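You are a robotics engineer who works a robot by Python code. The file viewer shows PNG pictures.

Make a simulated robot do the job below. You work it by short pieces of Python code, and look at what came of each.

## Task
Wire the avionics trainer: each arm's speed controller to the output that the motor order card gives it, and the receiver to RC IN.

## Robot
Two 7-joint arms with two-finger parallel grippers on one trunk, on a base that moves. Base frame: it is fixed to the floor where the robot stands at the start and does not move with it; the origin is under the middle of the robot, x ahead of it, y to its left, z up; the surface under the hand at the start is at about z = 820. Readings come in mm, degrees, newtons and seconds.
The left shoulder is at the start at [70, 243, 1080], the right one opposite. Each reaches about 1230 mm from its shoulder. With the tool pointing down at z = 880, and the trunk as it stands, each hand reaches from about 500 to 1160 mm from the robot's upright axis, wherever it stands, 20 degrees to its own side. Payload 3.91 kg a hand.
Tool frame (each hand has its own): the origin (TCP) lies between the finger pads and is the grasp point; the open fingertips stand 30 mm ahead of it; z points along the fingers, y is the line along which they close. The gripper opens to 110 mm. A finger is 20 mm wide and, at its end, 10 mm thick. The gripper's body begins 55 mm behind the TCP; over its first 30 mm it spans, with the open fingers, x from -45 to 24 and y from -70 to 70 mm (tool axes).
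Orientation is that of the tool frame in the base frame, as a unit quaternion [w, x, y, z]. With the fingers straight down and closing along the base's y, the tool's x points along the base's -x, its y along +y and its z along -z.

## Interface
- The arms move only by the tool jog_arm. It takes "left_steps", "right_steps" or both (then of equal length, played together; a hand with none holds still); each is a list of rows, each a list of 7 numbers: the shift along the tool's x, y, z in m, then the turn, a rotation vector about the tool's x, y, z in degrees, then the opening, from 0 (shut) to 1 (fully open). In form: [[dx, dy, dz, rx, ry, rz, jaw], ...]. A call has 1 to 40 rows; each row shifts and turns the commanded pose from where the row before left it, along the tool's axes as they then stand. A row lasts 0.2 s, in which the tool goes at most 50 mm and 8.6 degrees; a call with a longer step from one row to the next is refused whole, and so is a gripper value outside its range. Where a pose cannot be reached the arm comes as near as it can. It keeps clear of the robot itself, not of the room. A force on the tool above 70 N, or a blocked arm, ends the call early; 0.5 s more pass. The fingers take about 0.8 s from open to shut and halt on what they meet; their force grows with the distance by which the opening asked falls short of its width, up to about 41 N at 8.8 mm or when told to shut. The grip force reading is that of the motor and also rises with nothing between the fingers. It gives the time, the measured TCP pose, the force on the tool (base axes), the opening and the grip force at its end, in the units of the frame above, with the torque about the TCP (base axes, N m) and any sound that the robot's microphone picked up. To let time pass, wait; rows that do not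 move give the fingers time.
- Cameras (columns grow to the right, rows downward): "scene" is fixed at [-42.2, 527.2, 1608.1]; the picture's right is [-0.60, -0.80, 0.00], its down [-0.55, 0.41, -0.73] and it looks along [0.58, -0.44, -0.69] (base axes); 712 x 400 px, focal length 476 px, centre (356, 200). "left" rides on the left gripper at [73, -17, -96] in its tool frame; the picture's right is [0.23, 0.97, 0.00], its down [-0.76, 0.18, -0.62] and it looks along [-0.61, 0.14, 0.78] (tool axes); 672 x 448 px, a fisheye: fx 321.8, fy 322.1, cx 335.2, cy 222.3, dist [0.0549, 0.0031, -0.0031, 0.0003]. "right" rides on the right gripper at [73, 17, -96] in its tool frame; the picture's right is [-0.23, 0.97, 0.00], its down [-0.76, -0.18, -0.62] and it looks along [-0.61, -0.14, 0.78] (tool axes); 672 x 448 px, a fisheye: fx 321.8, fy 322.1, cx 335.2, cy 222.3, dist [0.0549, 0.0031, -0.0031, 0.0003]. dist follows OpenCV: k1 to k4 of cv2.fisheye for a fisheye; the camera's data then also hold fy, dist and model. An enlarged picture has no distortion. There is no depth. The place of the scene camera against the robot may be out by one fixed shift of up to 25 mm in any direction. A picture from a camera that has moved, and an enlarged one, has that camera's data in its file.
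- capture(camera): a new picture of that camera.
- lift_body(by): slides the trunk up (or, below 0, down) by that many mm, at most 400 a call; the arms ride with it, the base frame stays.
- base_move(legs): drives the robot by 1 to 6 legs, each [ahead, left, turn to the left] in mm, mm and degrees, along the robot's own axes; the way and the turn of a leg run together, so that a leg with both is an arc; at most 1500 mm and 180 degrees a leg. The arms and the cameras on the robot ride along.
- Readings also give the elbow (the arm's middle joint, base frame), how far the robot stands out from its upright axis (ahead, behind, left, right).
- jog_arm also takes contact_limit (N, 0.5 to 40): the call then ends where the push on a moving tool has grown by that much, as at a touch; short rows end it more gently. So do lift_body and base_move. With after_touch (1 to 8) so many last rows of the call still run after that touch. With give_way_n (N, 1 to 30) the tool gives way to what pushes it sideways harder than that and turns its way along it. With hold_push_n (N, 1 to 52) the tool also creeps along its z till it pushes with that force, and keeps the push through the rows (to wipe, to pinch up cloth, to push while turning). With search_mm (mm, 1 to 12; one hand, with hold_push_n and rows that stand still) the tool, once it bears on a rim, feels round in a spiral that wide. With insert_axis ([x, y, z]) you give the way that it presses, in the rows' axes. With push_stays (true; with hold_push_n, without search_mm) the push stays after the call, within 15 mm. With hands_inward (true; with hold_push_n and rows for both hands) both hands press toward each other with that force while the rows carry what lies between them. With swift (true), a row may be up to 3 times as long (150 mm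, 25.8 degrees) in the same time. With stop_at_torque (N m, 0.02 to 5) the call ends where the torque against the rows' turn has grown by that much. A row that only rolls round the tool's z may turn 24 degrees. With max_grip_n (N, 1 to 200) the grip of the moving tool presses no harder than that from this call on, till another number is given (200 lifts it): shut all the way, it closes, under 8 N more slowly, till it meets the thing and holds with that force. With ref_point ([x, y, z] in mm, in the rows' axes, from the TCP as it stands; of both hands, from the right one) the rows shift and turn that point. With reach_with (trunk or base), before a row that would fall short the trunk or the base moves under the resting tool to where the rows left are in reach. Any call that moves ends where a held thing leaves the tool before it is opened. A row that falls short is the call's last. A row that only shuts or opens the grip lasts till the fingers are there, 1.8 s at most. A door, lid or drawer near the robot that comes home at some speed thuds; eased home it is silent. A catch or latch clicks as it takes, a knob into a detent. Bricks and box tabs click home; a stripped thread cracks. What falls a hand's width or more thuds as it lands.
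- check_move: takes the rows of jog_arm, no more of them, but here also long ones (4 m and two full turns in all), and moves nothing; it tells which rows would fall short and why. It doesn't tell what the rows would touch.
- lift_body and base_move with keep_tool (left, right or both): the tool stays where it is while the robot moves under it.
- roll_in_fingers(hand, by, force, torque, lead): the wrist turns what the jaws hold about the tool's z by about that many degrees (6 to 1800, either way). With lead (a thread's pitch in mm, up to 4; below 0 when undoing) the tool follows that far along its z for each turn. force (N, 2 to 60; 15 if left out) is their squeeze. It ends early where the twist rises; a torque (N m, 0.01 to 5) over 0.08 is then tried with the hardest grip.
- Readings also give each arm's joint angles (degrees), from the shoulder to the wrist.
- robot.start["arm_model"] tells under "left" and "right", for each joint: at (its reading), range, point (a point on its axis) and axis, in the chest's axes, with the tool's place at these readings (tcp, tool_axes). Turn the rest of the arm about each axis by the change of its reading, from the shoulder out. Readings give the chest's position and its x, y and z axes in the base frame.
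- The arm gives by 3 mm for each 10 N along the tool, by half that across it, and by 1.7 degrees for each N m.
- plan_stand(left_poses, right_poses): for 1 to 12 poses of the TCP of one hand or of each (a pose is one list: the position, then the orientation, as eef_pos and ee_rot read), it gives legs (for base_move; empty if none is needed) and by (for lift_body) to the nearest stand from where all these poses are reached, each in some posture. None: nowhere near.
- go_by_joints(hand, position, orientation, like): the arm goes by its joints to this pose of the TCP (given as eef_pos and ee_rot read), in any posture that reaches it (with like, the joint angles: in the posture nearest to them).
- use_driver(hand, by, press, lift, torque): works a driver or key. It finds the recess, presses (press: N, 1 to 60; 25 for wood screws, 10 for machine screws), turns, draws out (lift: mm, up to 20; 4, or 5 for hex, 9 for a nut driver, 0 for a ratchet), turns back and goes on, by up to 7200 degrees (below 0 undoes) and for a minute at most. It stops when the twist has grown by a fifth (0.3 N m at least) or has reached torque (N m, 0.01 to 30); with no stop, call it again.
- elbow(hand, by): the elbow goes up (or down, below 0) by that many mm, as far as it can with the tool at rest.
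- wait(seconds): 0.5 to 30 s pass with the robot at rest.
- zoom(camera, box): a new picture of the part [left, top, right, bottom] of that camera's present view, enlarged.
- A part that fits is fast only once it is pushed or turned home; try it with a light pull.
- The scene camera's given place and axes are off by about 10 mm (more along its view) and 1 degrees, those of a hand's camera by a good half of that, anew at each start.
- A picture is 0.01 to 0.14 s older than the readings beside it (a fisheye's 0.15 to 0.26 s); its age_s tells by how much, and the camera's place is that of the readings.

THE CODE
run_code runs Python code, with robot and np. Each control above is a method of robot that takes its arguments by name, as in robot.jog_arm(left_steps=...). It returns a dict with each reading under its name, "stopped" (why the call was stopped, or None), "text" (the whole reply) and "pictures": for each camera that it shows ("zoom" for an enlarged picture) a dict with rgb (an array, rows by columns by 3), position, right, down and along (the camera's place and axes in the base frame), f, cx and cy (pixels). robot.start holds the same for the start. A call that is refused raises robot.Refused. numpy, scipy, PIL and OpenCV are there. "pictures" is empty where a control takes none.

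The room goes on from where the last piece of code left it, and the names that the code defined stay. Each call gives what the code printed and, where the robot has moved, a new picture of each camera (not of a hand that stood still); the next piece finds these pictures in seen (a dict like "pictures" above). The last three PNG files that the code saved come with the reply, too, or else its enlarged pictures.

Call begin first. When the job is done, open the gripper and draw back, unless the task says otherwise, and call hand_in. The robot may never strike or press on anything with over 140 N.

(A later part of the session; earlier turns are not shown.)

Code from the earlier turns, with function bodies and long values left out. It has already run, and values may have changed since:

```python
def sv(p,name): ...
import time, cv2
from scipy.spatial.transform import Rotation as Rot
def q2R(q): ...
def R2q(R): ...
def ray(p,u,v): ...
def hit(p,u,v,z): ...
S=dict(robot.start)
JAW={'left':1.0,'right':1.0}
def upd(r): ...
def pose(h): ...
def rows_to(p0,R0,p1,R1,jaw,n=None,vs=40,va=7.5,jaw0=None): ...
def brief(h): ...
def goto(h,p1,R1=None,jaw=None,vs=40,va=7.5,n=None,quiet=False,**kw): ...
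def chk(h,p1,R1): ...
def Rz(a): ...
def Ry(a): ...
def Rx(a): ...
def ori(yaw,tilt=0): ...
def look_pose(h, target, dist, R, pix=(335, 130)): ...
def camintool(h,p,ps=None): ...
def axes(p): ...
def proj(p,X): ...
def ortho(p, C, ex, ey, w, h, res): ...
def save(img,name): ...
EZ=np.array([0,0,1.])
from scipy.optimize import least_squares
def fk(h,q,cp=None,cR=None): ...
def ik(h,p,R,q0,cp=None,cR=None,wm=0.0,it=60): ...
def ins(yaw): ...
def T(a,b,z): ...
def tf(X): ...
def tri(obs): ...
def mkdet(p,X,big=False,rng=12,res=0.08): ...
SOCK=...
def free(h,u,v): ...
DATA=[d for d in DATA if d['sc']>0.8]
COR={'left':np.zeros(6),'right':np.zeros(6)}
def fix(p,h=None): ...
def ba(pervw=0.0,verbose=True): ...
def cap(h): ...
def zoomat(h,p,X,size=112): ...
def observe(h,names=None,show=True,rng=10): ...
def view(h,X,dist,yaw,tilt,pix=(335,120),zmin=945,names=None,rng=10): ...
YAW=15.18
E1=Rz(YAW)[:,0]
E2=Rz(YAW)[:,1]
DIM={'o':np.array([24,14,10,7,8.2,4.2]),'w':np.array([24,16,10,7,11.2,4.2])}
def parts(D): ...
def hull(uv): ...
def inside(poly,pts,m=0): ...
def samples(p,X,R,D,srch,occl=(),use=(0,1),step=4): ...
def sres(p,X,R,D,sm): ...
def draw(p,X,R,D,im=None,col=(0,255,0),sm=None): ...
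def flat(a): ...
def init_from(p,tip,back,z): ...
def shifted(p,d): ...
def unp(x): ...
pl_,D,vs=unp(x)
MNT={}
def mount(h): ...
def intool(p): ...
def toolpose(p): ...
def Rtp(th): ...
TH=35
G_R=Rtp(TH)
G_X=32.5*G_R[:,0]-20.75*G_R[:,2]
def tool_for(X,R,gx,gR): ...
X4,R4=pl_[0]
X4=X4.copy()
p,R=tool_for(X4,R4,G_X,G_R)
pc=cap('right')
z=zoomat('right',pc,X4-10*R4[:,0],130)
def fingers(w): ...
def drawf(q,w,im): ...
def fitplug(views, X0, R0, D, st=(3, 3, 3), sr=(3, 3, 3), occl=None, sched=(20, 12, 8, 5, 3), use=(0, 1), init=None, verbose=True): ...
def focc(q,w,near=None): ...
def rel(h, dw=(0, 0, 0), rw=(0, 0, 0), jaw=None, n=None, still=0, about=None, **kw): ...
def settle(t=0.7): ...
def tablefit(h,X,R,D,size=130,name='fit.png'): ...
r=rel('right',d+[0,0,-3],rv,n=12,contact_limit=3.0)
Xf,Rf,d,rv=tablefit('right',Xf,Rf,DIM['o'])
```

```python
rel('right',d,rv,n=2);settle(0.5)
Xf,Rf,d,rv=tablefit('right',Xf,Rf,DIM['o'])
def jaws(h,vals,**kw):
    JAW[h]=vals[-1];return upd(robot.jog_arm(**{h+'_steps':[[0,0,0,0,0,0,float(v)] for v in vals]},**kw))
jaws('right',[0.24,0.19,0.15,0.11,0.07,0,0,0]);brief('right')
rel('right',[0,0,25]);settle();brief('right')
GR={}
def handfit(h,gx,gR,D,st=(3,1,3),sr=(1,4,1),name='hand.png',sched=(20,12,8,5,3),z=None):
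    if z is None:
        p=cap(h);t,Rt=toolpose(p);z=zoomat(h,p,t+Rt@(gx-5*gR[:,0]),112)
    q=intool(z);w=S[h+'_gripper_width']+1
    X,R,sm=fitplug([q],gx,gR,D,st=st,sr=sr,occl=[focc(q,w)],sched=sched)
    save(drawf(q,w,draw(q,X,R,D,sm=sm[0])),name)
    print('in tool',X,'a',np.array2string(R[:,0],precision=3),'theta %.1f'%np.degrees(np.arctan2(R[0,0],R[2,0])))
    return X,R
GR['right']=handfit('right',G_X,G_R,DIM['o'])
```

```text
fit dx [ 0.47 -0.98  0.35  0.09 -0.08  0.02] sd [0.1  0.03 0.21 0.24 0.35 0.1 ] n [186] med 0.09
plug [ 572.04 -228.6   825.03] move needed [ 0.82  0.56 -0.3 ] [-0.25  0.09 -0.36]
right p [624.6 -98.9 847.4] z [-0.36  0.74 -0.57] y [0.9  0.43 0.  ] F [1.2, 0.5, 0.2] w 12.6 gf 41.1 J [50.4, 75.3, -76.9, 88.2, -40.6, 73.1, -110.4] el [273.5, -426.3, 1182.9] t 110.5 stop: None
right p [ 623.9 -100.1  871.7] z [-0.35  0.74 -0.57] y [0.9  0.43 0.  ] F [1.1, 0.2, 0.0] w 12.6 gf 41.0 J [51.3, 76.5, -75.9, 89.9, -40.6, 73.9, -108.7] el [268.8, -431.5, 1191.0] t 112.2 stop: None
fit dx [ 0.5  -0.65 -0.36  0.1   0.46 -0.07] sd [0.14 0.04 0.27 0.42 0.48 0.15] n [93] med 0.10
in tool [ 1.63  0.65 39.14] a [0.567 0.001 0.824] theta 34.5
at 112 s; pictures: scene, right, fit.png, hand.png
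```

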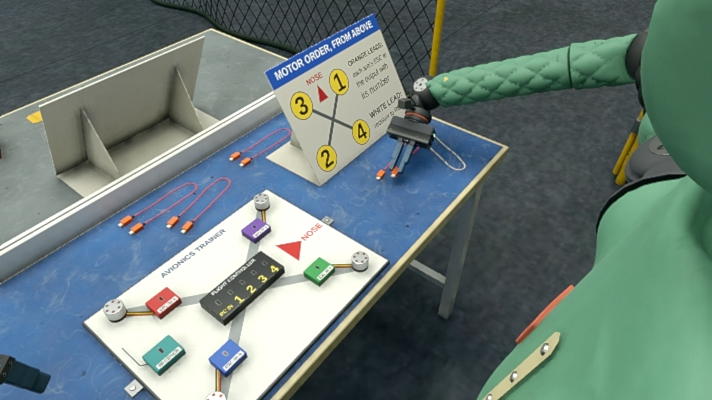

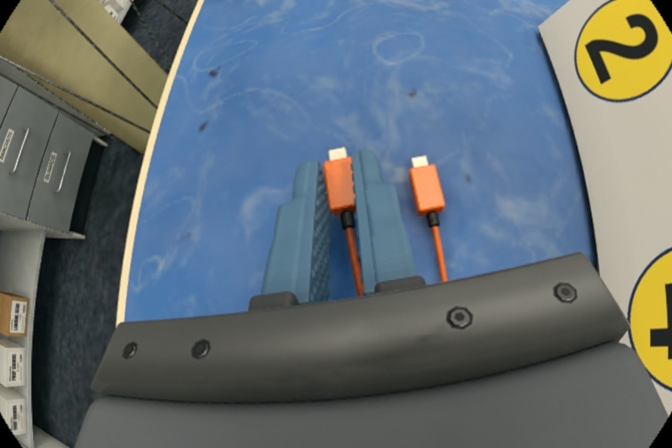

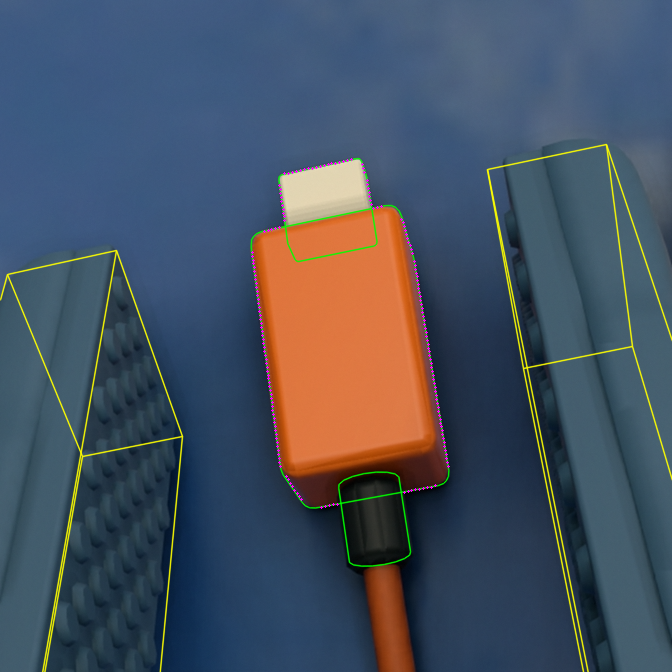

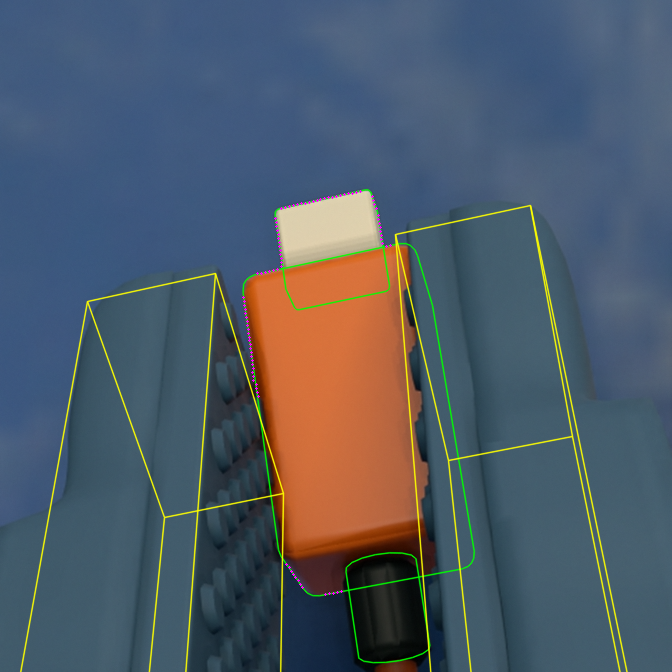

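```python
goto('right',T(575,-230,1000),ori(YAW-85,-30),vs=15,va=3)
settle(1)
z=robot.zoom(camera='scene',box=[330,40,490,200])
```

```text
right p [615.  -70.4 999.3] z [-0.17  0.47 -0.87] y [ 0.94  0.34 -0.  ] F [0.3, 0.0, 0.0] w 12.6 gf 40.5 J [61.7, 82.5, -71.7, 108.1, -67.2, 72.8, -76.4] el [240.3, -454.1, 1245.4] t 114.6 stop: None
   err [-0.16  1.01 -0.7 ] [ 0.    0.14 -0.26]
at 116 s; pictures: scene, right, 242_zoom.png
```

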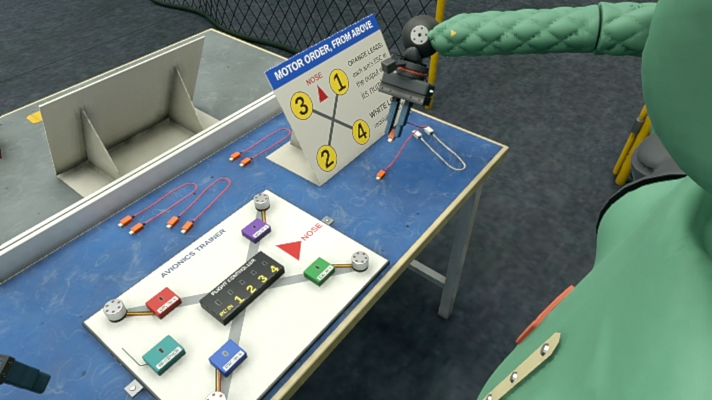

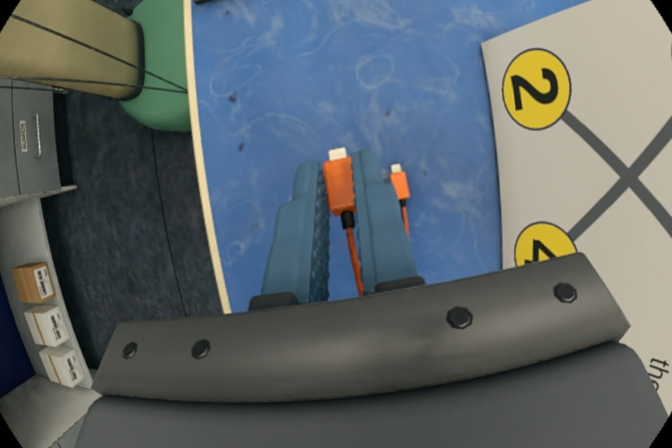

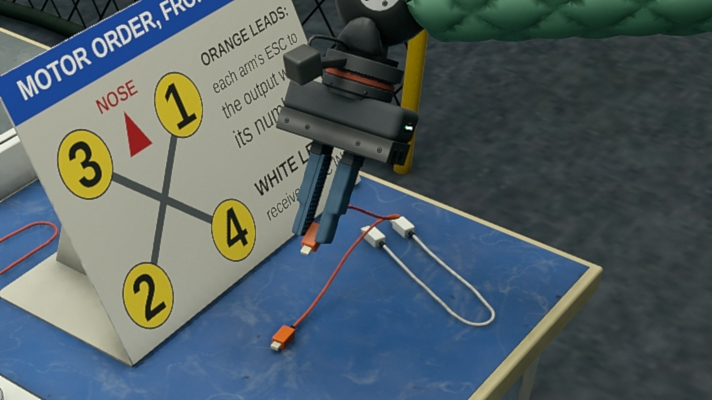

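```python
goto('right',T(575,-170,1130),ori(YAW-90,-15),vs=12,va=3)
settle(2)
z=robot.zoom(camera='scene',box=[290,20,490,220])
```

```text
right p [ 599.5  -14.3 1131.3] z [-0.06  0.25 -0.97] y [0.96 0.26 0.01] F [-0.1, 0.0, -0.4] w 12.6 gf 41.0 J [73.4, 79.0, -67.5, 117.7, -78.8, 87.3, -52.1] el [272.9, -435.6, 1262.0] t 118.6 stop: None
   err [ 0.05 -0.8   1.3 ] [-0.19 -0.39  0.02]
at 121 s; pictures: scene, right, 246_zoom.png
```

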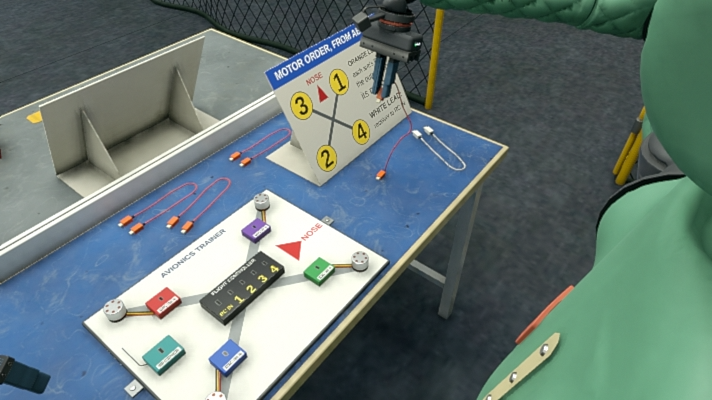

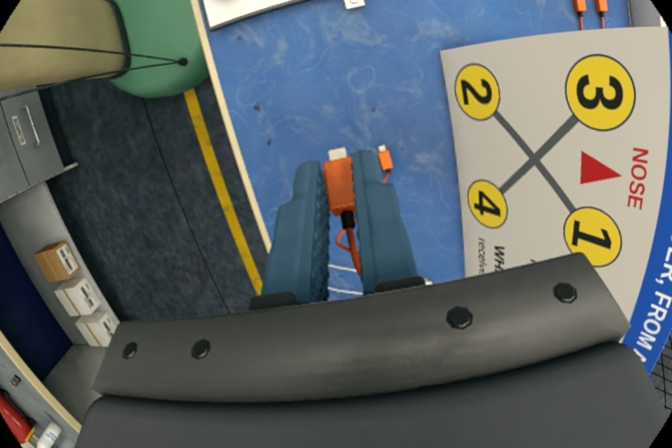

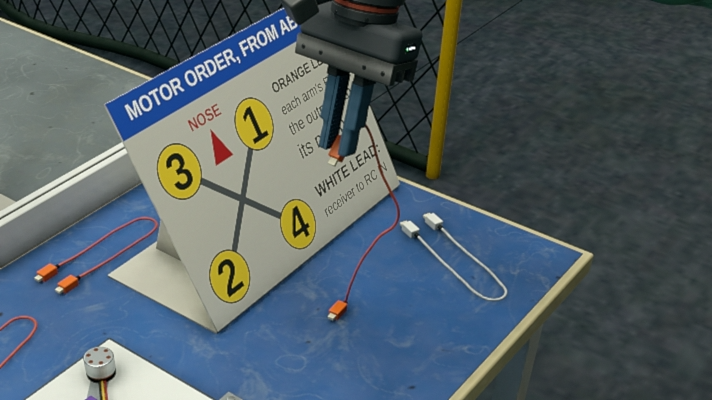

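```python
goto('right',T(585,-200,1240),ori(YAW-90,-10),vs=8,va=3)
settle(3)
z=robot.zoom(camera='scene',box=[300,0,480,200])
```

```text
right p [ 617.   -38.  1240.2] z [-0.05  0.17 -0.98] y [ 0.96  0.26 -0.  ] F [0.0, -0.5, 0.3] w 12.6 gf 40.7 J [81.2, 76.6, -63.2, 113.3, -76.3, 101.2, -51.4] el [293.9, -421.6, 1279.7] t 124.1 stop: None
   err [0.04 1.84 0.2 ] [0.11 0.32 0.02]
at 127 s; pictures: scene, right, 250_zoom.png
```

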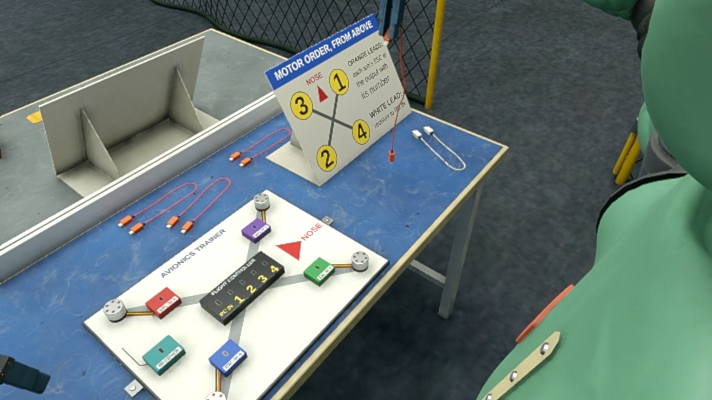

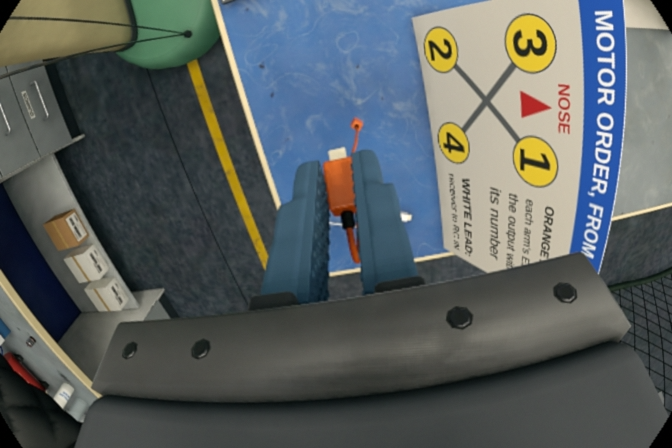

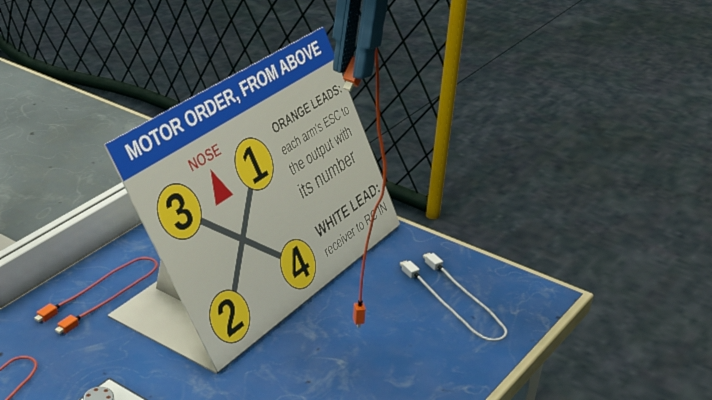

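```python
print(chk('right',T(610,200,1320),ori(YAW-90,-10)))
goto('right',T(590,-180,1320),ori(YAW-90,-10),vs=12)
goto('right',T(620,200,1320),ori(YAW-90,-10),vs=12)
JAW['left']=0.5
print(chk('left',T(500,190,1000),ori(YAW,35)))
goto('left',T(480,400,1040),ori(YAW-10,30),jaw=0.5)
goto('left',T(500,190,1000),ori(YAW,35))
settle(3)
```

```text
every row is in reach
right p [ 617.2  -19.9 1319.9] z [-0.04  0.16 -0.99] y [0.96 0.26 0.  ] F [0.6, 0.5, 0.5] w 12.6 gf 41.0 J [87.2, 71.9, -59.8, 110.4, -73.0, 109.2, -47.1] el [329.2, -400.7, 1290.1] t 129.4 stop: None
   err [ 0.65 -0.67 -0.1 ] [-0.24 -0.14  0.06]
right p [ 544.   353.9 1323.1] z [-0.05  0.17 -0.98] y [ 0.96  0.26 -0.  ] F [-0.1, 0.0, -1.0] w 12.6 gf 41.2 J [95.3, 38.5, -69.2, 111.7, -74.5, 100.4, -13.5] el [515.7, -148.1, 1331.3] t 137.2 stop: None
   err [-2.   -1.47  3.1 ] [0.29 0.17 0.17]
every row is in reach
left p [ 367.   538.2 1050.8] z [ 0.47  0.01 -0.88] y [0.01 1.   0.02] F [-0.1, 0.1, 0.1] w 54.6 gf 0.0 J [70.3, 55.2, -77.7, 144.9, 53.0, -88.5, 70.6] el [89.8, 998.0, 1172.4] t 139.7 stop: None
   err [ 8.49 26.47 10.8 ] [ 0.84  2.14 -6.  ]
left p [433.8 309.7 999.1] z [ 0.56  0.15 -0.82] y [-0.26  0.97 -0.  ] F [1.0, 0.0, 0.6] w 54.6 gf 0.0 J [69.8, 20.4, -88.7, 131.0, 36.4, -107.4, 101.3] el [320.2, 780.2, 1099.8] t 141.9 stop: None
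   err [ 1.  -4.6 -0.9] [-0.06 -0.23 -0.38]
at 145 s; pictures: scene, right, left
```

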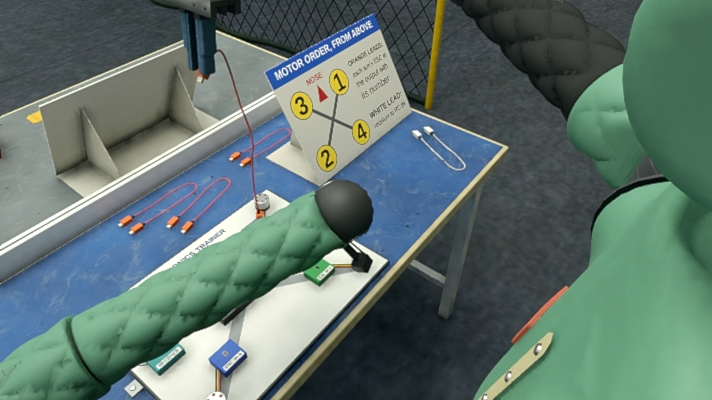

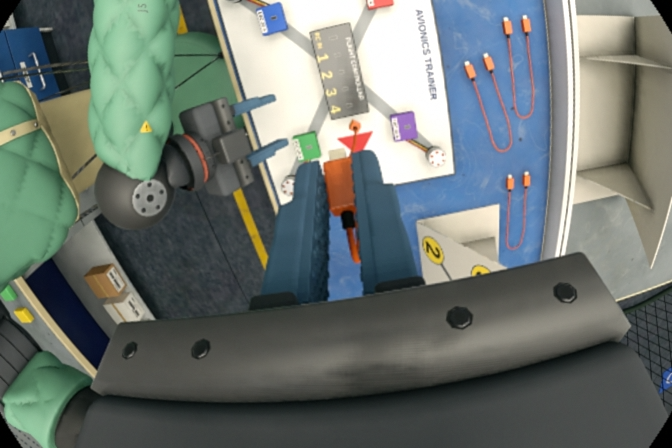

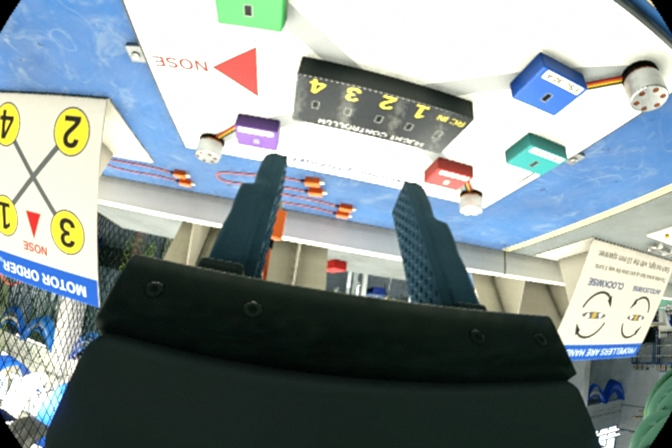

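```python
_goto=goto
def goto(h,p1,R1=None,**kw):
    t=chk(h,p1,pose(h)[1] if R1 is None else R1)
    if not t.startswith('every'): raise RuntimeError(t)
    return _goto(h,p1,R1,**kw)
def fs(h): p=dict(seen[h]);p['cam']=h;return fix(p)
X,e=tri([(fs('right'),355,126),(fs('left'),277,225)]);print(tf(X),e)
goto('left',T(tf(X)[0]-75,tf(X)[1],X[2]+25),ori(YAW,35),jaw=0.55)
settle(2)
ims=[]
for i in range(4):
    z=zoomat('left',cap('left'),X,112);ims.append(cv2.resize(z['rgb'],(336,336),interpolation=cv2.INTER_AREA));settle(0.5)
save(np.hstack(ims),'sw.png')
zr=zoomat('right',cap('right'),X,60);save(zr['rgb'],'zr.png')
```

```text
[624.14 153.29 970.08] [1.14898306186261, 1.1489830618625263]
left p [490.6 294.7 995.9] z [ 0.55  0.15 -0.82] y [-0.27  0.96  0.  ] F [-0.9, -0.2, 0.3] w 60.6 gf 0.1 J [71.0, 17.9, -87.7, 123.6, 37.6, -104.4, 98.2] el [333.5, 757.9, 1109.3] t 148.1 stop: None
   err [0.76 2.97 0.82] [0.2  0.13 0.2 ]
at 153 s; pictures: scene, left, sw.png, zr.png
```

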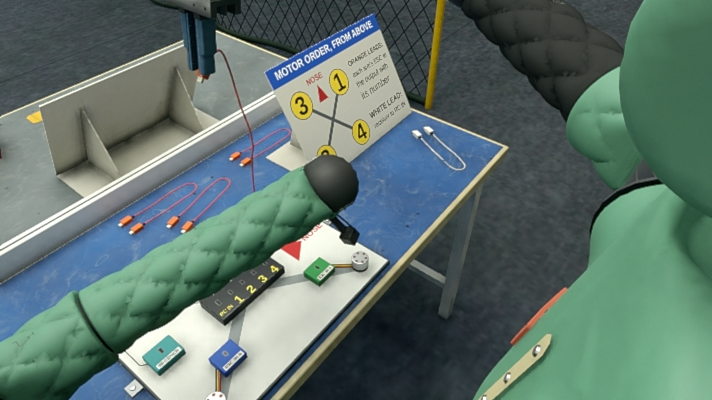

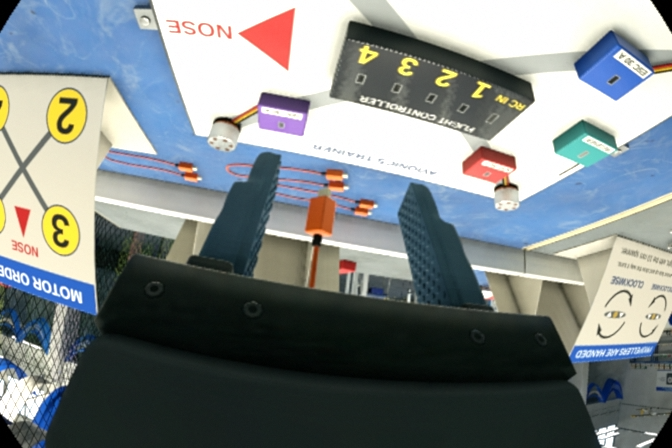

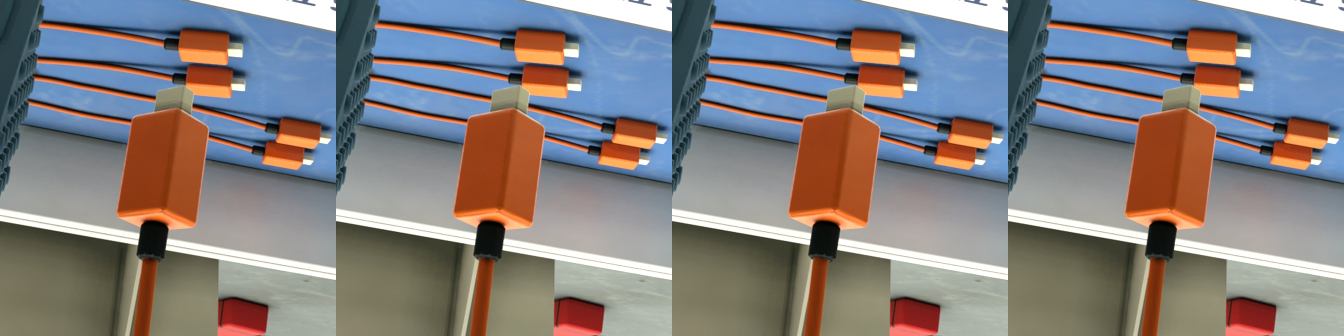

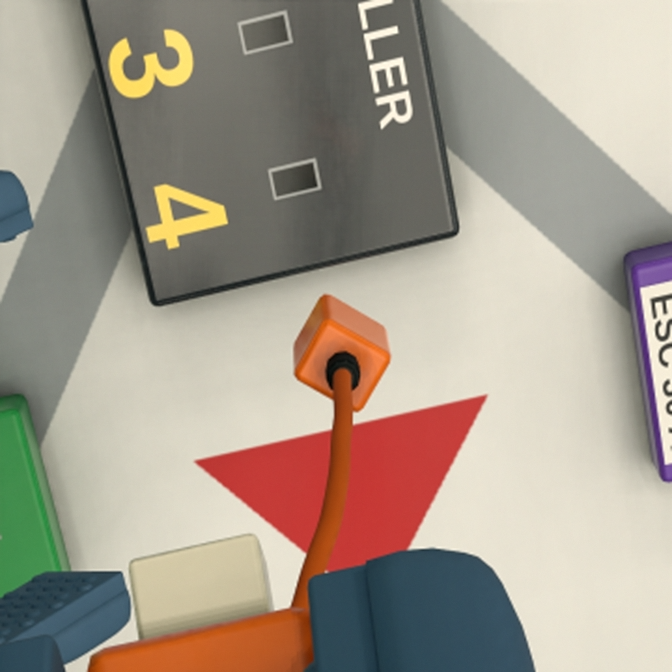

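```python
def hangR(yaw):  # plug pointing down, width along heading YAW+yaw
    w=Rz(YAW+yaw)[:,0];a=-EZ;return np.array([a,w,np.cross(a,w)]).T
def score(views,X,R,D):
    n=0
    for v in views:
        sm=samples(v,X,R,D,3);n+=(abs(sres(v,X,R,D,sm))<0.8).sum()
    return n
def hangfit(views,Xc,D,yaws=(-60,-30,0,30,60,90),name='hang.png',sched=(25,18,12,8,5,3)):
    best=None
    for y in yaws:
        R0=hangR(y);X,R,sm=fitplug(views,Xc-12*EZ,R0,D,st=(4,4,4),sr=(20,6,6),sched=sched,verbose=False)
        sc=score(views,X,R,D)
        if best is None or sc>best[0]: best=(sc,X,R)
    X,R,sm=fitplug(views,best[1],best[2],D,st=(4,4,4),sr=(20,6,6),sched=(4,3))
    yaw=(np.degrees(np.arctan2(R[1,1],R[0,1]))-YAW+90)%180-90
    print('score',best[0],'X',tf(X),'a',tf(R[:,0]),'yaw %.1f'%yaw)
    save(np.hstack([draw(v,X,R,D,sm=s) for v,s in zip(views,sm)]),name)
    return X,R,yaw
Xc,e=tri([(z,326,330),(zr,341,357)]);print(tf(Xc),e)
Xh,Rh,yw=hangfit([z,zr],Xc,DIM['o'])
```

```text
[624.23 151.29 969.13] [0.0818502498257309, 0.08185024982553059]
fit dx [-0.   -0.01  0.01 -0.06 -0.13 -0.14] sd [0.05 0.1  0.1  0.8  0.38 0.4 ] n [165, 33] med 0.33
score 148 X [623.74 151.3  958.46] a [-0.05 -0.02 -1.  ] yaw -37.4
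at 153 s; pictures: hang.png
```

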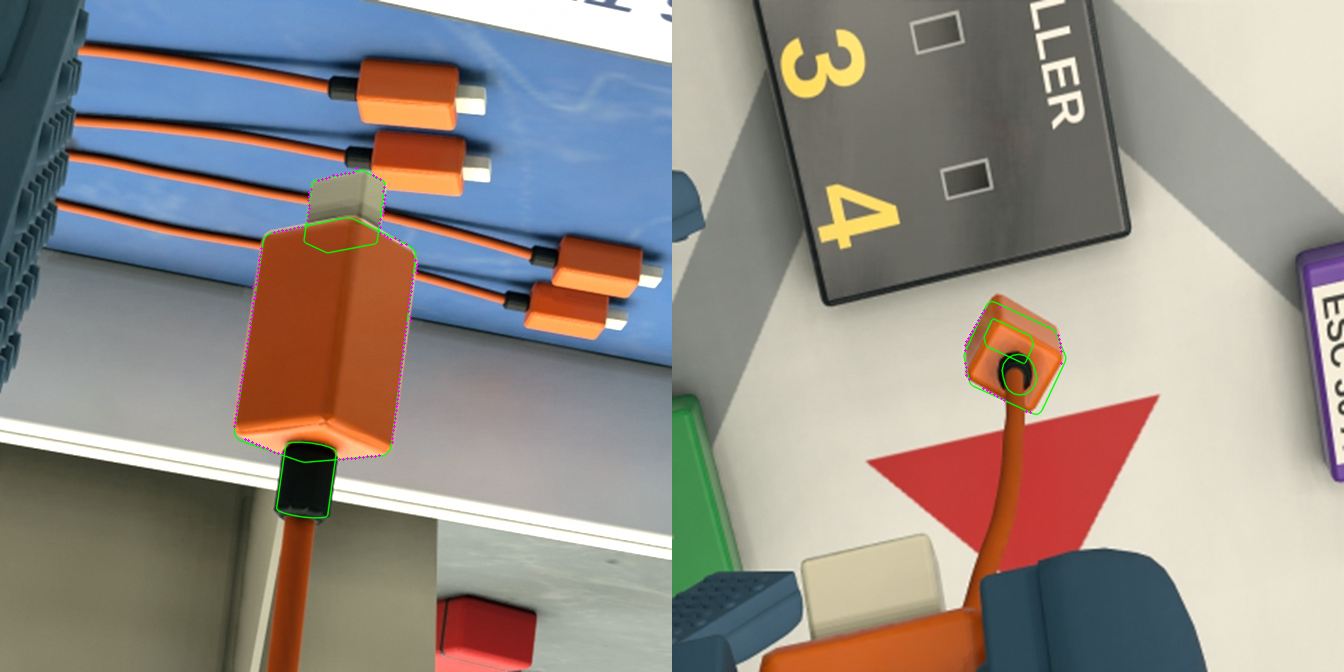

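```python
s35,c35=np.sin(np.radians(35)),np.cos(np.radians(35))
GL_R=np.array([[s35,0,c35],[-c35,0,s35],[0,-1,0]]).T;GL_X=33*GL_R[:,0]+12*GL_R[:,1];print(np.linalg.det(GL_R),GL_X)
Rh0=hangR(-40)
p,R=tool_for(Xh,Rh0,GL_X,GL_R)
goto('left',p-45*Rh0[:,1],R,jaw=0.5,vs=15,va=4);settle(1)
def two(Xh,Rh,D,hg='left',ho='right',name='hang.png',sched=(14,10,7,5,3),gx=None,gR=None):
    gx=GL_X if gx is None else gx;gR=GL_R if gR is None else gR
    z=zoomat(hg,cap(hg),Xh-12*Rh[:,0],112);zr=zoomat(ho,cap(ho),Xh-12*Rh[:,0],60)
    oc=focc(intool(z),S[hg+'_gripper_width'])
    X,R,sm=fitplug([z],Xh,Rh,D,st=(3,3,3),sr=(8,3,3),sched=sched,occl=[oc])
    save(np.hstack([drawf(intool(z),S[hg+'_gripper_width'],draw(z,X,R,D,sm=sm[0])),draw(zr,X,R,D)]),name)
    t,Rt=toolpose(z);p,Rg=tool_for(X,R,gx,gR)
    yaw=(np.degrees(np.arctan2(R[1,1],R[0,1]))-YAW)
    print('X',tf(X),'a',tf(R[:,0]),'yaw %.1f'%yaw,'in tool',Rt.T@(X-t),'need',p-t,np.degrees(Rot.from_matrix(Rg@Rt.T).as_rotvec()))
    return X,R,p-t,np.degrees(Rot.from_matrix(Rg@Rt.T).as_rotvec())
Xh,Rh,d,rv=two(Xh,Rh,DIM['o'])
```

```text
1.0 [ 9.1   0.   33.91]
left p [508.8 334.7 992.2] z [ 0.52 -0.24 -0.82] y [ 0.42  0.91 -0.  ] F [0.4, 0.7, 0.2] w 54.5 gf 0.0 J [74.5, 30.9, -90.5, 125.4, 43.9, -71.4, 59.7] el [273.7, 862.7, 1154.8] t 157.7 stop: None
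   err [-1.82  1.42  0.74] [-0.13 -0.25  0.1 ]
fit dx [ 1.2  -0.64  1.21 -1.31  2.41  0.32] sd [0.22 0.64 0.06 0.29 0.15 0.93] n [148] med 0.32
X [622.44 150.71 957.33] a [-0.02  0.01 -1.  ] yaw -36.1 in tool [-27.23   0.38  60.37] need [ 41.49 -19.45  -0.37] [0.49 1.4  3.83]
at 159 s; pictures: scene, left, hang.png
```

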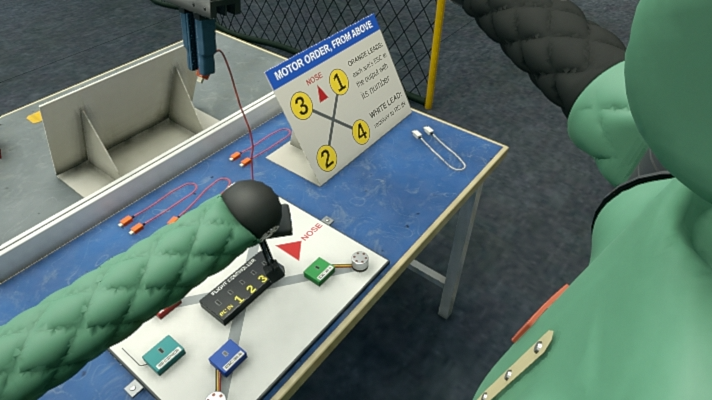

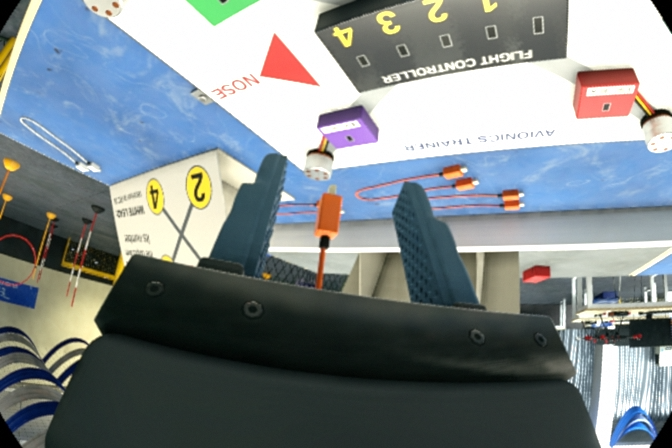

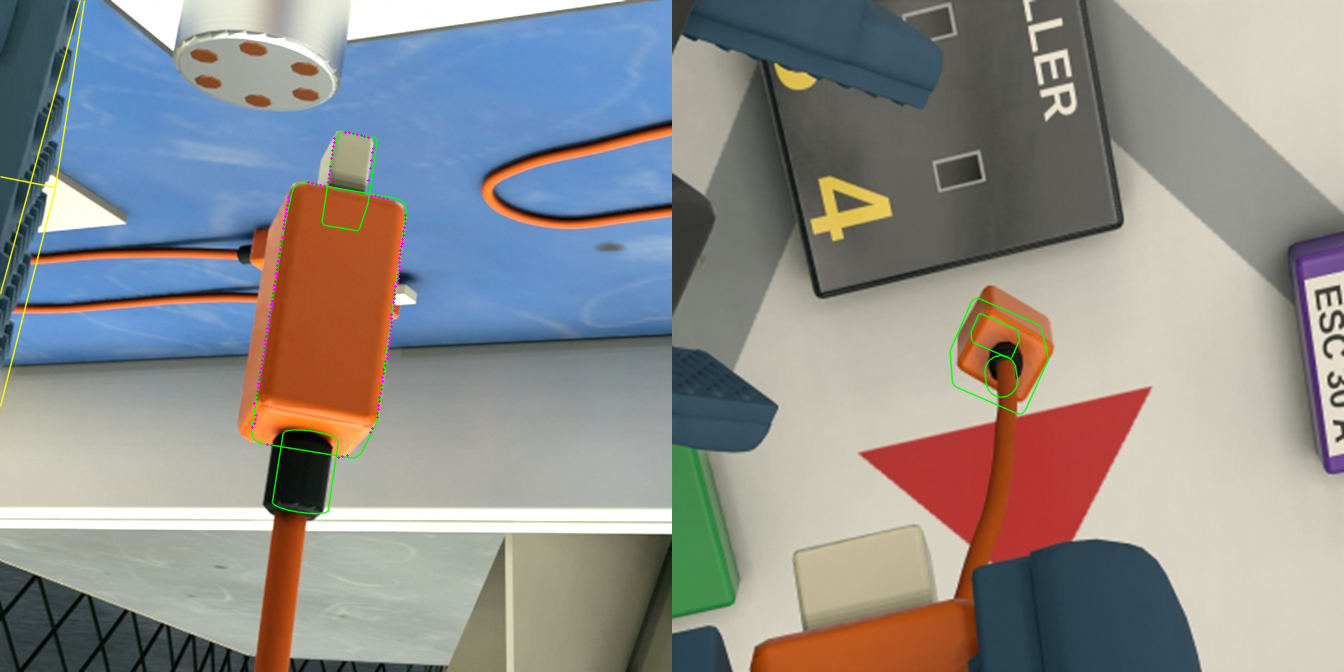

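```python
def samples(p,X,R,D,srch,occl=(),use=(0,1),step=4):
    ps=parts(D);uv=[proj(p,X+q@R.T) for q in ps];hs=[hull(u) for u in uv]
    if 'g' not in p: p['g']=cv2.GaussianBlur(p['rgb'].astype(np.float32),(0,0),0.9)
    if 'gc' not in p: p['gc']=300*p['g']/(p['g'].sum(2,keepdims=True)+25)+0.15*p['g']
    front=(np.array(p['position'])-X)@R[:,0]>0
    out=[];Hh,Ww=p['rgb'].shape[:2]
    for k in use:
        img=p['gc'] if (k==0 and D[1]<14.5 and D[4]<9) else p['g']
        h=hs[k];cen=uv[k][h].mean(0)
        for i,j in zip(h,np.roll(h,-1)):
            a,b=uv[k][i],uv[k][j];ln=np.linalg.norm(b-a)
            if ln<12: continue
            n=np.array([b[1]-a[1],a[0]-b[0]])/ln
            if n@(a-cen)<0: n=-n
            ts=np.arange(2,ln-2,step)/ln;pts=a+ts[:,None]*(b-a)
            ok=np.ones(len(ts),bool)
            for m in range(3):
                if m!=k and not(k==1 and m==0 and front) and not(k==1 and m==2): ok&=~inside(uv[m][hs[m]],pts,2)
            if k==1 and max(ps[1][i,0],ps[1][j,0])<1: continue
            for o in occl: ok&=~inside(o,pts,3)
            ok&=(pts[:,0]>srch+2)&(pts[:,0]<Ww-srch-3)&(pts[:,1]>srch+2)&(pts[:,1]<Hh-srch-3)
            if not ok.any(): continue
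            s=np.arange(-srch-1,srch+1.01,.5);ss=s[2:-2]
            q=pts[ok][:,None,:]+s[None,:,None]*n
            V=cv2.remap(img,q[...,0].astype(np.float32),q[...,1].astype(np.float32),cv2.INTER_LINEAR)
            G=np.linalg.norm(V[:,4:]-V[:,:-4],axis=2)
            for t,c,g in zip(ts[ok],pts[ok],G):
                m=np.argmax(g*np.exp(-.5*(ss/(srch*1.0))**2))
                while 0<m<len(g)-1 and max(g[m-1],g[m+1])>g[m]: m+=1 if g[m+1]>g[m-1] else -1
                if m==0 or m==len(g)-1 or g[m]<8: continue
                d=ss[m]+.5*.5*(g[m-1]-g[m+1])/(g[m-1]-2*g[m]+g[m+1]-1e-9)
                out.append((k,i,j,t,*(c+d*n),*n))
    return np.array(out).reshape(-1,8)
def multifit(views,X0,R0,D,dyaws=(-12,0,12),occl=None,sched=(16,11,8,5,3),st=(3,3,3),sr=(8,4,4)):
    best=None
    for y in dyaws:
        R1=R0@Rx(y);X,R,sm=fitplug(views,X0,R1,D,st=st,sr=sr,sched=sched,occl=occl,verbose=False)
        sc=sum((abs(sres(v,X,R,D,s))<0.8).sum() for v,s in zip(views,sm))
        if best is None or sc>best[0]: best=(sc,X,R,sm)
    print('inliers',best[0],'of',[len(s) for s in best[3]])
    return best[1:]
def two(Xh,Rh,D,hg='left',ho='right',name='hang.png',gx=None,gR=None,dyaws=(-12,0,12),both=True,sched=(16,11,8,5,3)):
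    gx=GL_X if gx is None else gx;gR=GL_R if gR is None else gR
    z=zoomat(hg,cap(hg),Xh-12*Rh[:,0],112);zr=zoomat(ho,cap(ho),Xh-12*Rh[:,0],60)
    oc=focc(intool(z),S[hg+'_gripper_width'])
    X,R,sm=multifit([z,zr] if both else [z],Xh,Rh,D,dyaws,occl=[oc,[]],sched=sched)
    save(np.hstack([drawf(intool(z),S[hg+'_gripper_width'],draw(z,X,R,D,sm=sm[0])),draw(zr,X,R,D)]),name)
    t,Rt=toolpose(z);p,Rg=tool_for(X,R,gx,gR)
    yaw=(np.degrees(np.arctan2(R[1,1],R[0,1]))-YAW)
    print('X',tf(X),'a',tf(R[:,0]),'yaw %.1f'%yaw,'in tool',Rt.T@(X-t),'need',p-t,np.degrees(Rot.from_matrix(Rg@Rt.T).as_rotvec()))
    return X,R,p-t,np.degrees(Rot.from_matrix(Rg@Rt.T).as_rotvec())
Xh,Rh,d,rv=two(Xh,hangR(-48),DIM['o'])
```

```text
inliers 133 of [159, 26]
X [623.64 151.35 957.22] a [ 0.01 -0.01 -1.  ] yaw -44.8 in tool [-27.04  -0.8   60.99] need [ 40.82 -18.36  -1.52] [-0.47 -0.6  -4.94]
at 160 s; pictures: hang.png
```

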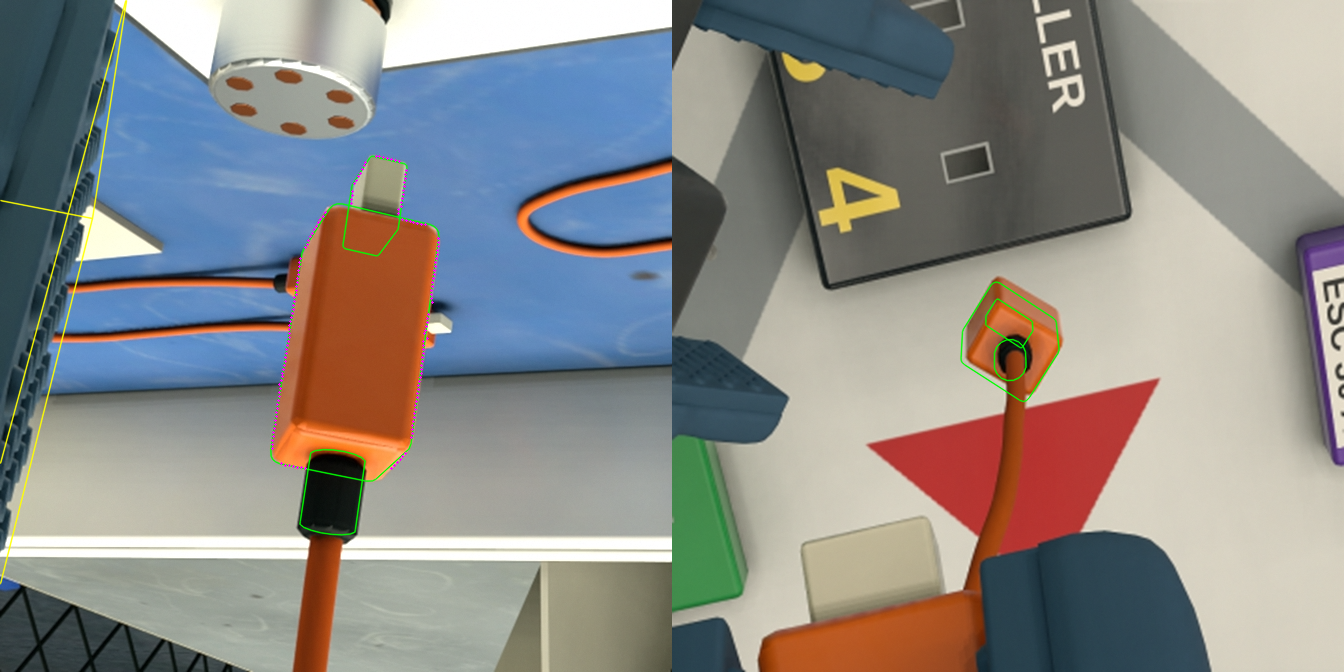

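```python
rel('left',d,[0,0,rv[2]],jaw=0.35,n=8);settle(1);brief('left')
Xh,Rh,d,rv=two(Xh,Rh,DIM['o'],dyaws=(-5,0,5),both=False)
```

```text
left p [550.1 316.7 989. ] z [ 0.5  -0.28 -0.82] y [ 0.49  0.87 -0.  ] F [-0.1, 0.5, 0.2] w 38.6 gf 0.1 J [75.2, 28.3, -90.0, 119.4, 47.7, -67.0, 52.3] el [293.1, 845.5, 1158.4] t 163.6 stop: None
inliers 159 of [202]
X [623.71 151.13 957.03] a [-0.01  0.02 -1.  ] yaw -45.4 in tool [ 8.    0.15 33.01] need [ 1.09 -0.5   1.66] [ 0.98  1.07 -0.68]
at 164 s; pictures: scene, left, hang.png
```

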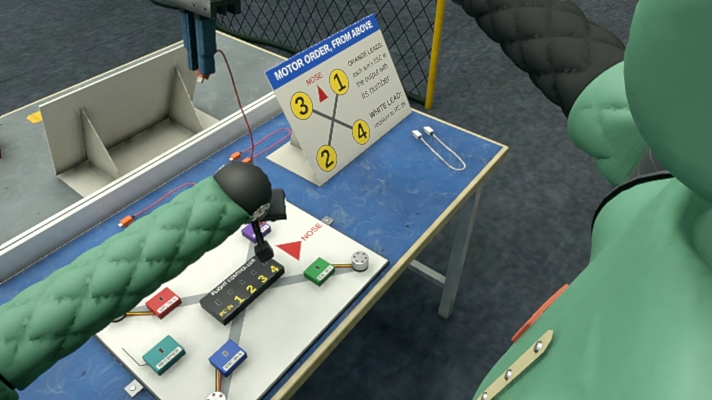

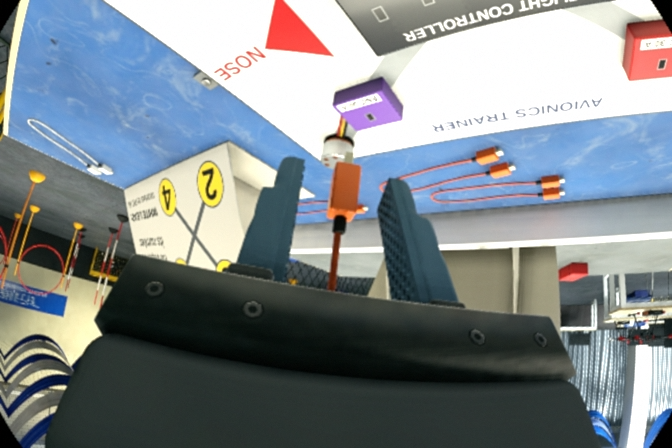

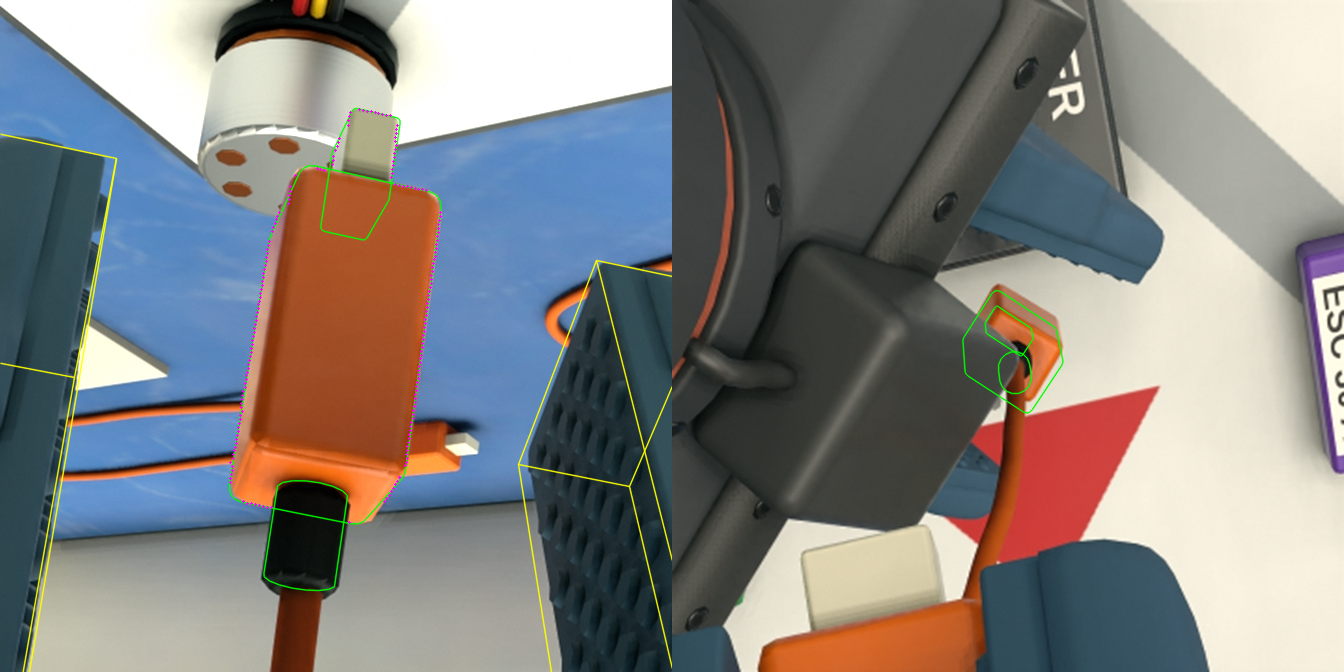

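```python
rel('left',d,n=2);settle(0.5)
jaws('left',[0.28,0.22,0.17,0.13,0.09,0.05,0,0,0]);settle(0.6);brief('left');brief('right')
GR['left']=handfit('left',GL_X,GL_R,DIM['o'],st=(3,3,1),sr=(1,1,4))
```

```text
left p [551.8 316.4 989.6] z [ 0.5  -0.29 -0.82] y [ 0.49  0.87 -0.  ] F [0.5, -0.5, 0.6] w 11.2 gf 25.3 J [75.2, 28.3, -89.8, 119.3, 47.8, -66.9, 52.2] el [292.6, 844.4, 1159.1] t 170.0 stop: None
right p [ 546.2  352.2 1322.3] z [-0.05  0.17 -0.98] y [ 0.96  0.26 -0.  ] F [-0.5, 0.7, -1.5] w 12.6 gf 41.2 J [95.0, 38.6, -69.4, 112.2, -74.8, 100.1, -13.3] el [515.4, -149.7, 1336.2] t 170.0 stop: None
fit dx [ 0.3  -0.99  0.02  0.04 -0.52 -0.99] sd [0.73 1.19 0.21 0.61 0.42 0.67] n [61] med 0.31
in tool [10.08 -0.02 33.59] a [ 0.588 -0.009  0.809] theta 36.0
at 170 s; pictures: scene, left, hand.png
```

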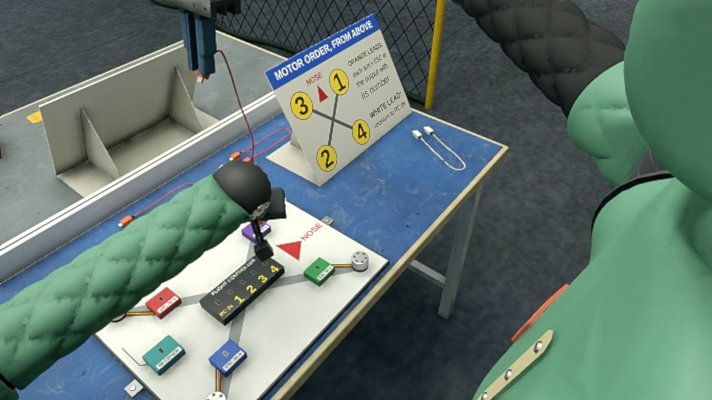

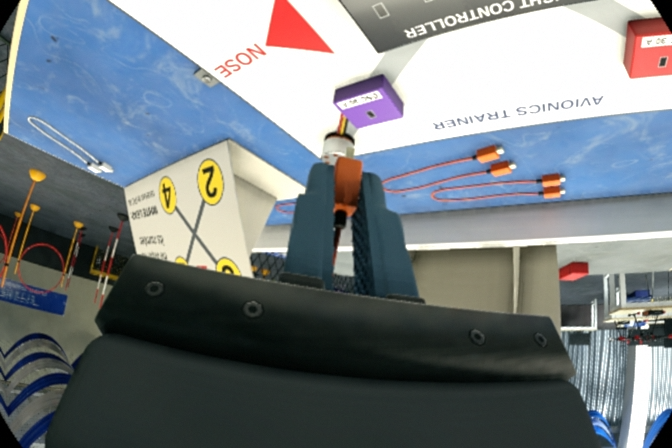

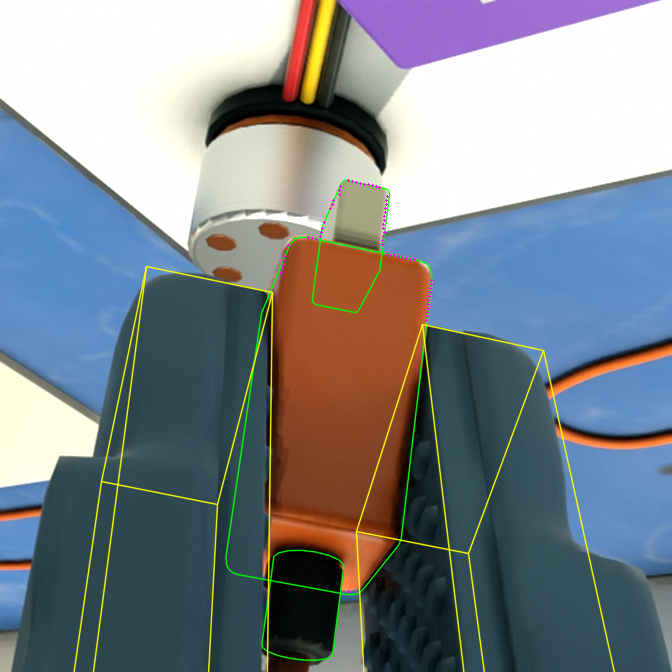

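```python
def Rins(h,flip=0):
    gx,gR=GR[h]
    # plug down, width along E1; choose the sign that gives the wanted lean
    cands=[hangR(0)@gR.T,hangR(180)@gR.T]
    want=E1+E2 if h=='right' else E1-E2
    return max(cands,key=lambda R:R[:,2]@want)
goto('right',T(650,170,1250),ori(YAW-90,-10),vs=15)
Rl=Rins('left');pl=SOCK['o3']+[0,0,75]-15*E1-Rl@GR['left'][0]
goto('left',pl,Rl,vs=12,va=4)
goto('right',T(680,130,1200),ori(YAW-170,0),vs=15,va=6)
goto('right',T(700,100,1150),ori(YAW-230,15),vs=15,va=6)
settle()
```

```text
right p [ 583.6  333.4 1248.8] z [-0.04  0.17 -0.98] y [0.97 0.26 0.  ] F [-0.4, 0.5, 0.4] w 12.6 gf 41.4 J [89.8, 41.3, -71.6, 111.8, -80.6, 97.3, -18.5] el [508.9, -173.5, 1294.7] t 172.3 stop: None
   err [ 0.79 -0.87 -1.2 ] [ 0.08 -0.09 -0.01]
left p [519.  344.2 961.2] z [ 0.56  0.16 -0.81] y [-0.26  0.97  0.01] F [0.1, -0.1, 0.0] w 11.2 gf 25.6 J [69.1, 23.5, -88.9, 121.7, 33.6, -97.8, 93.6] el [297.9, 806.3, 1102.5] t 175.1 stop: None
   err [ 0.46  2.29 -0.78] [-0.1   0.21 -0.22]
right p [ 620.2  305.9 1200.6] z [ 0. -0. -1.] y [ 0.42 -0.91  0.  ] F [0.1, -0.3, 0.4] w 12.6 gf 41.0 J [92.2, 41.9, -79.5, 109.2, -85.2, 100.7, 57.5] el [508.6, -175.0, 1300.9] t 178.4 stop: None
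   err [-2.03  2.38  0.6 ] [-0.2  -0.16 -0.11]
right p [ 650.9  280.2 1148.8] z [-0.22  0.15 -0.96] y [-0.57 -0.82 -0.  ] F [-0.1, 0.0, -0.6] w 12.6 gf 41.2 J [87.9, 45.8, -80.6, 103.4, -75.6, 93.0, 108.5] el [493.0, -211.4, 1270.0] t 181.1 stop: None
   err [ 1.51  0.39 -1.2 ] [ 0.4   0.18 -0.1 ]
at 182 s; pictures: scene, right, left
```

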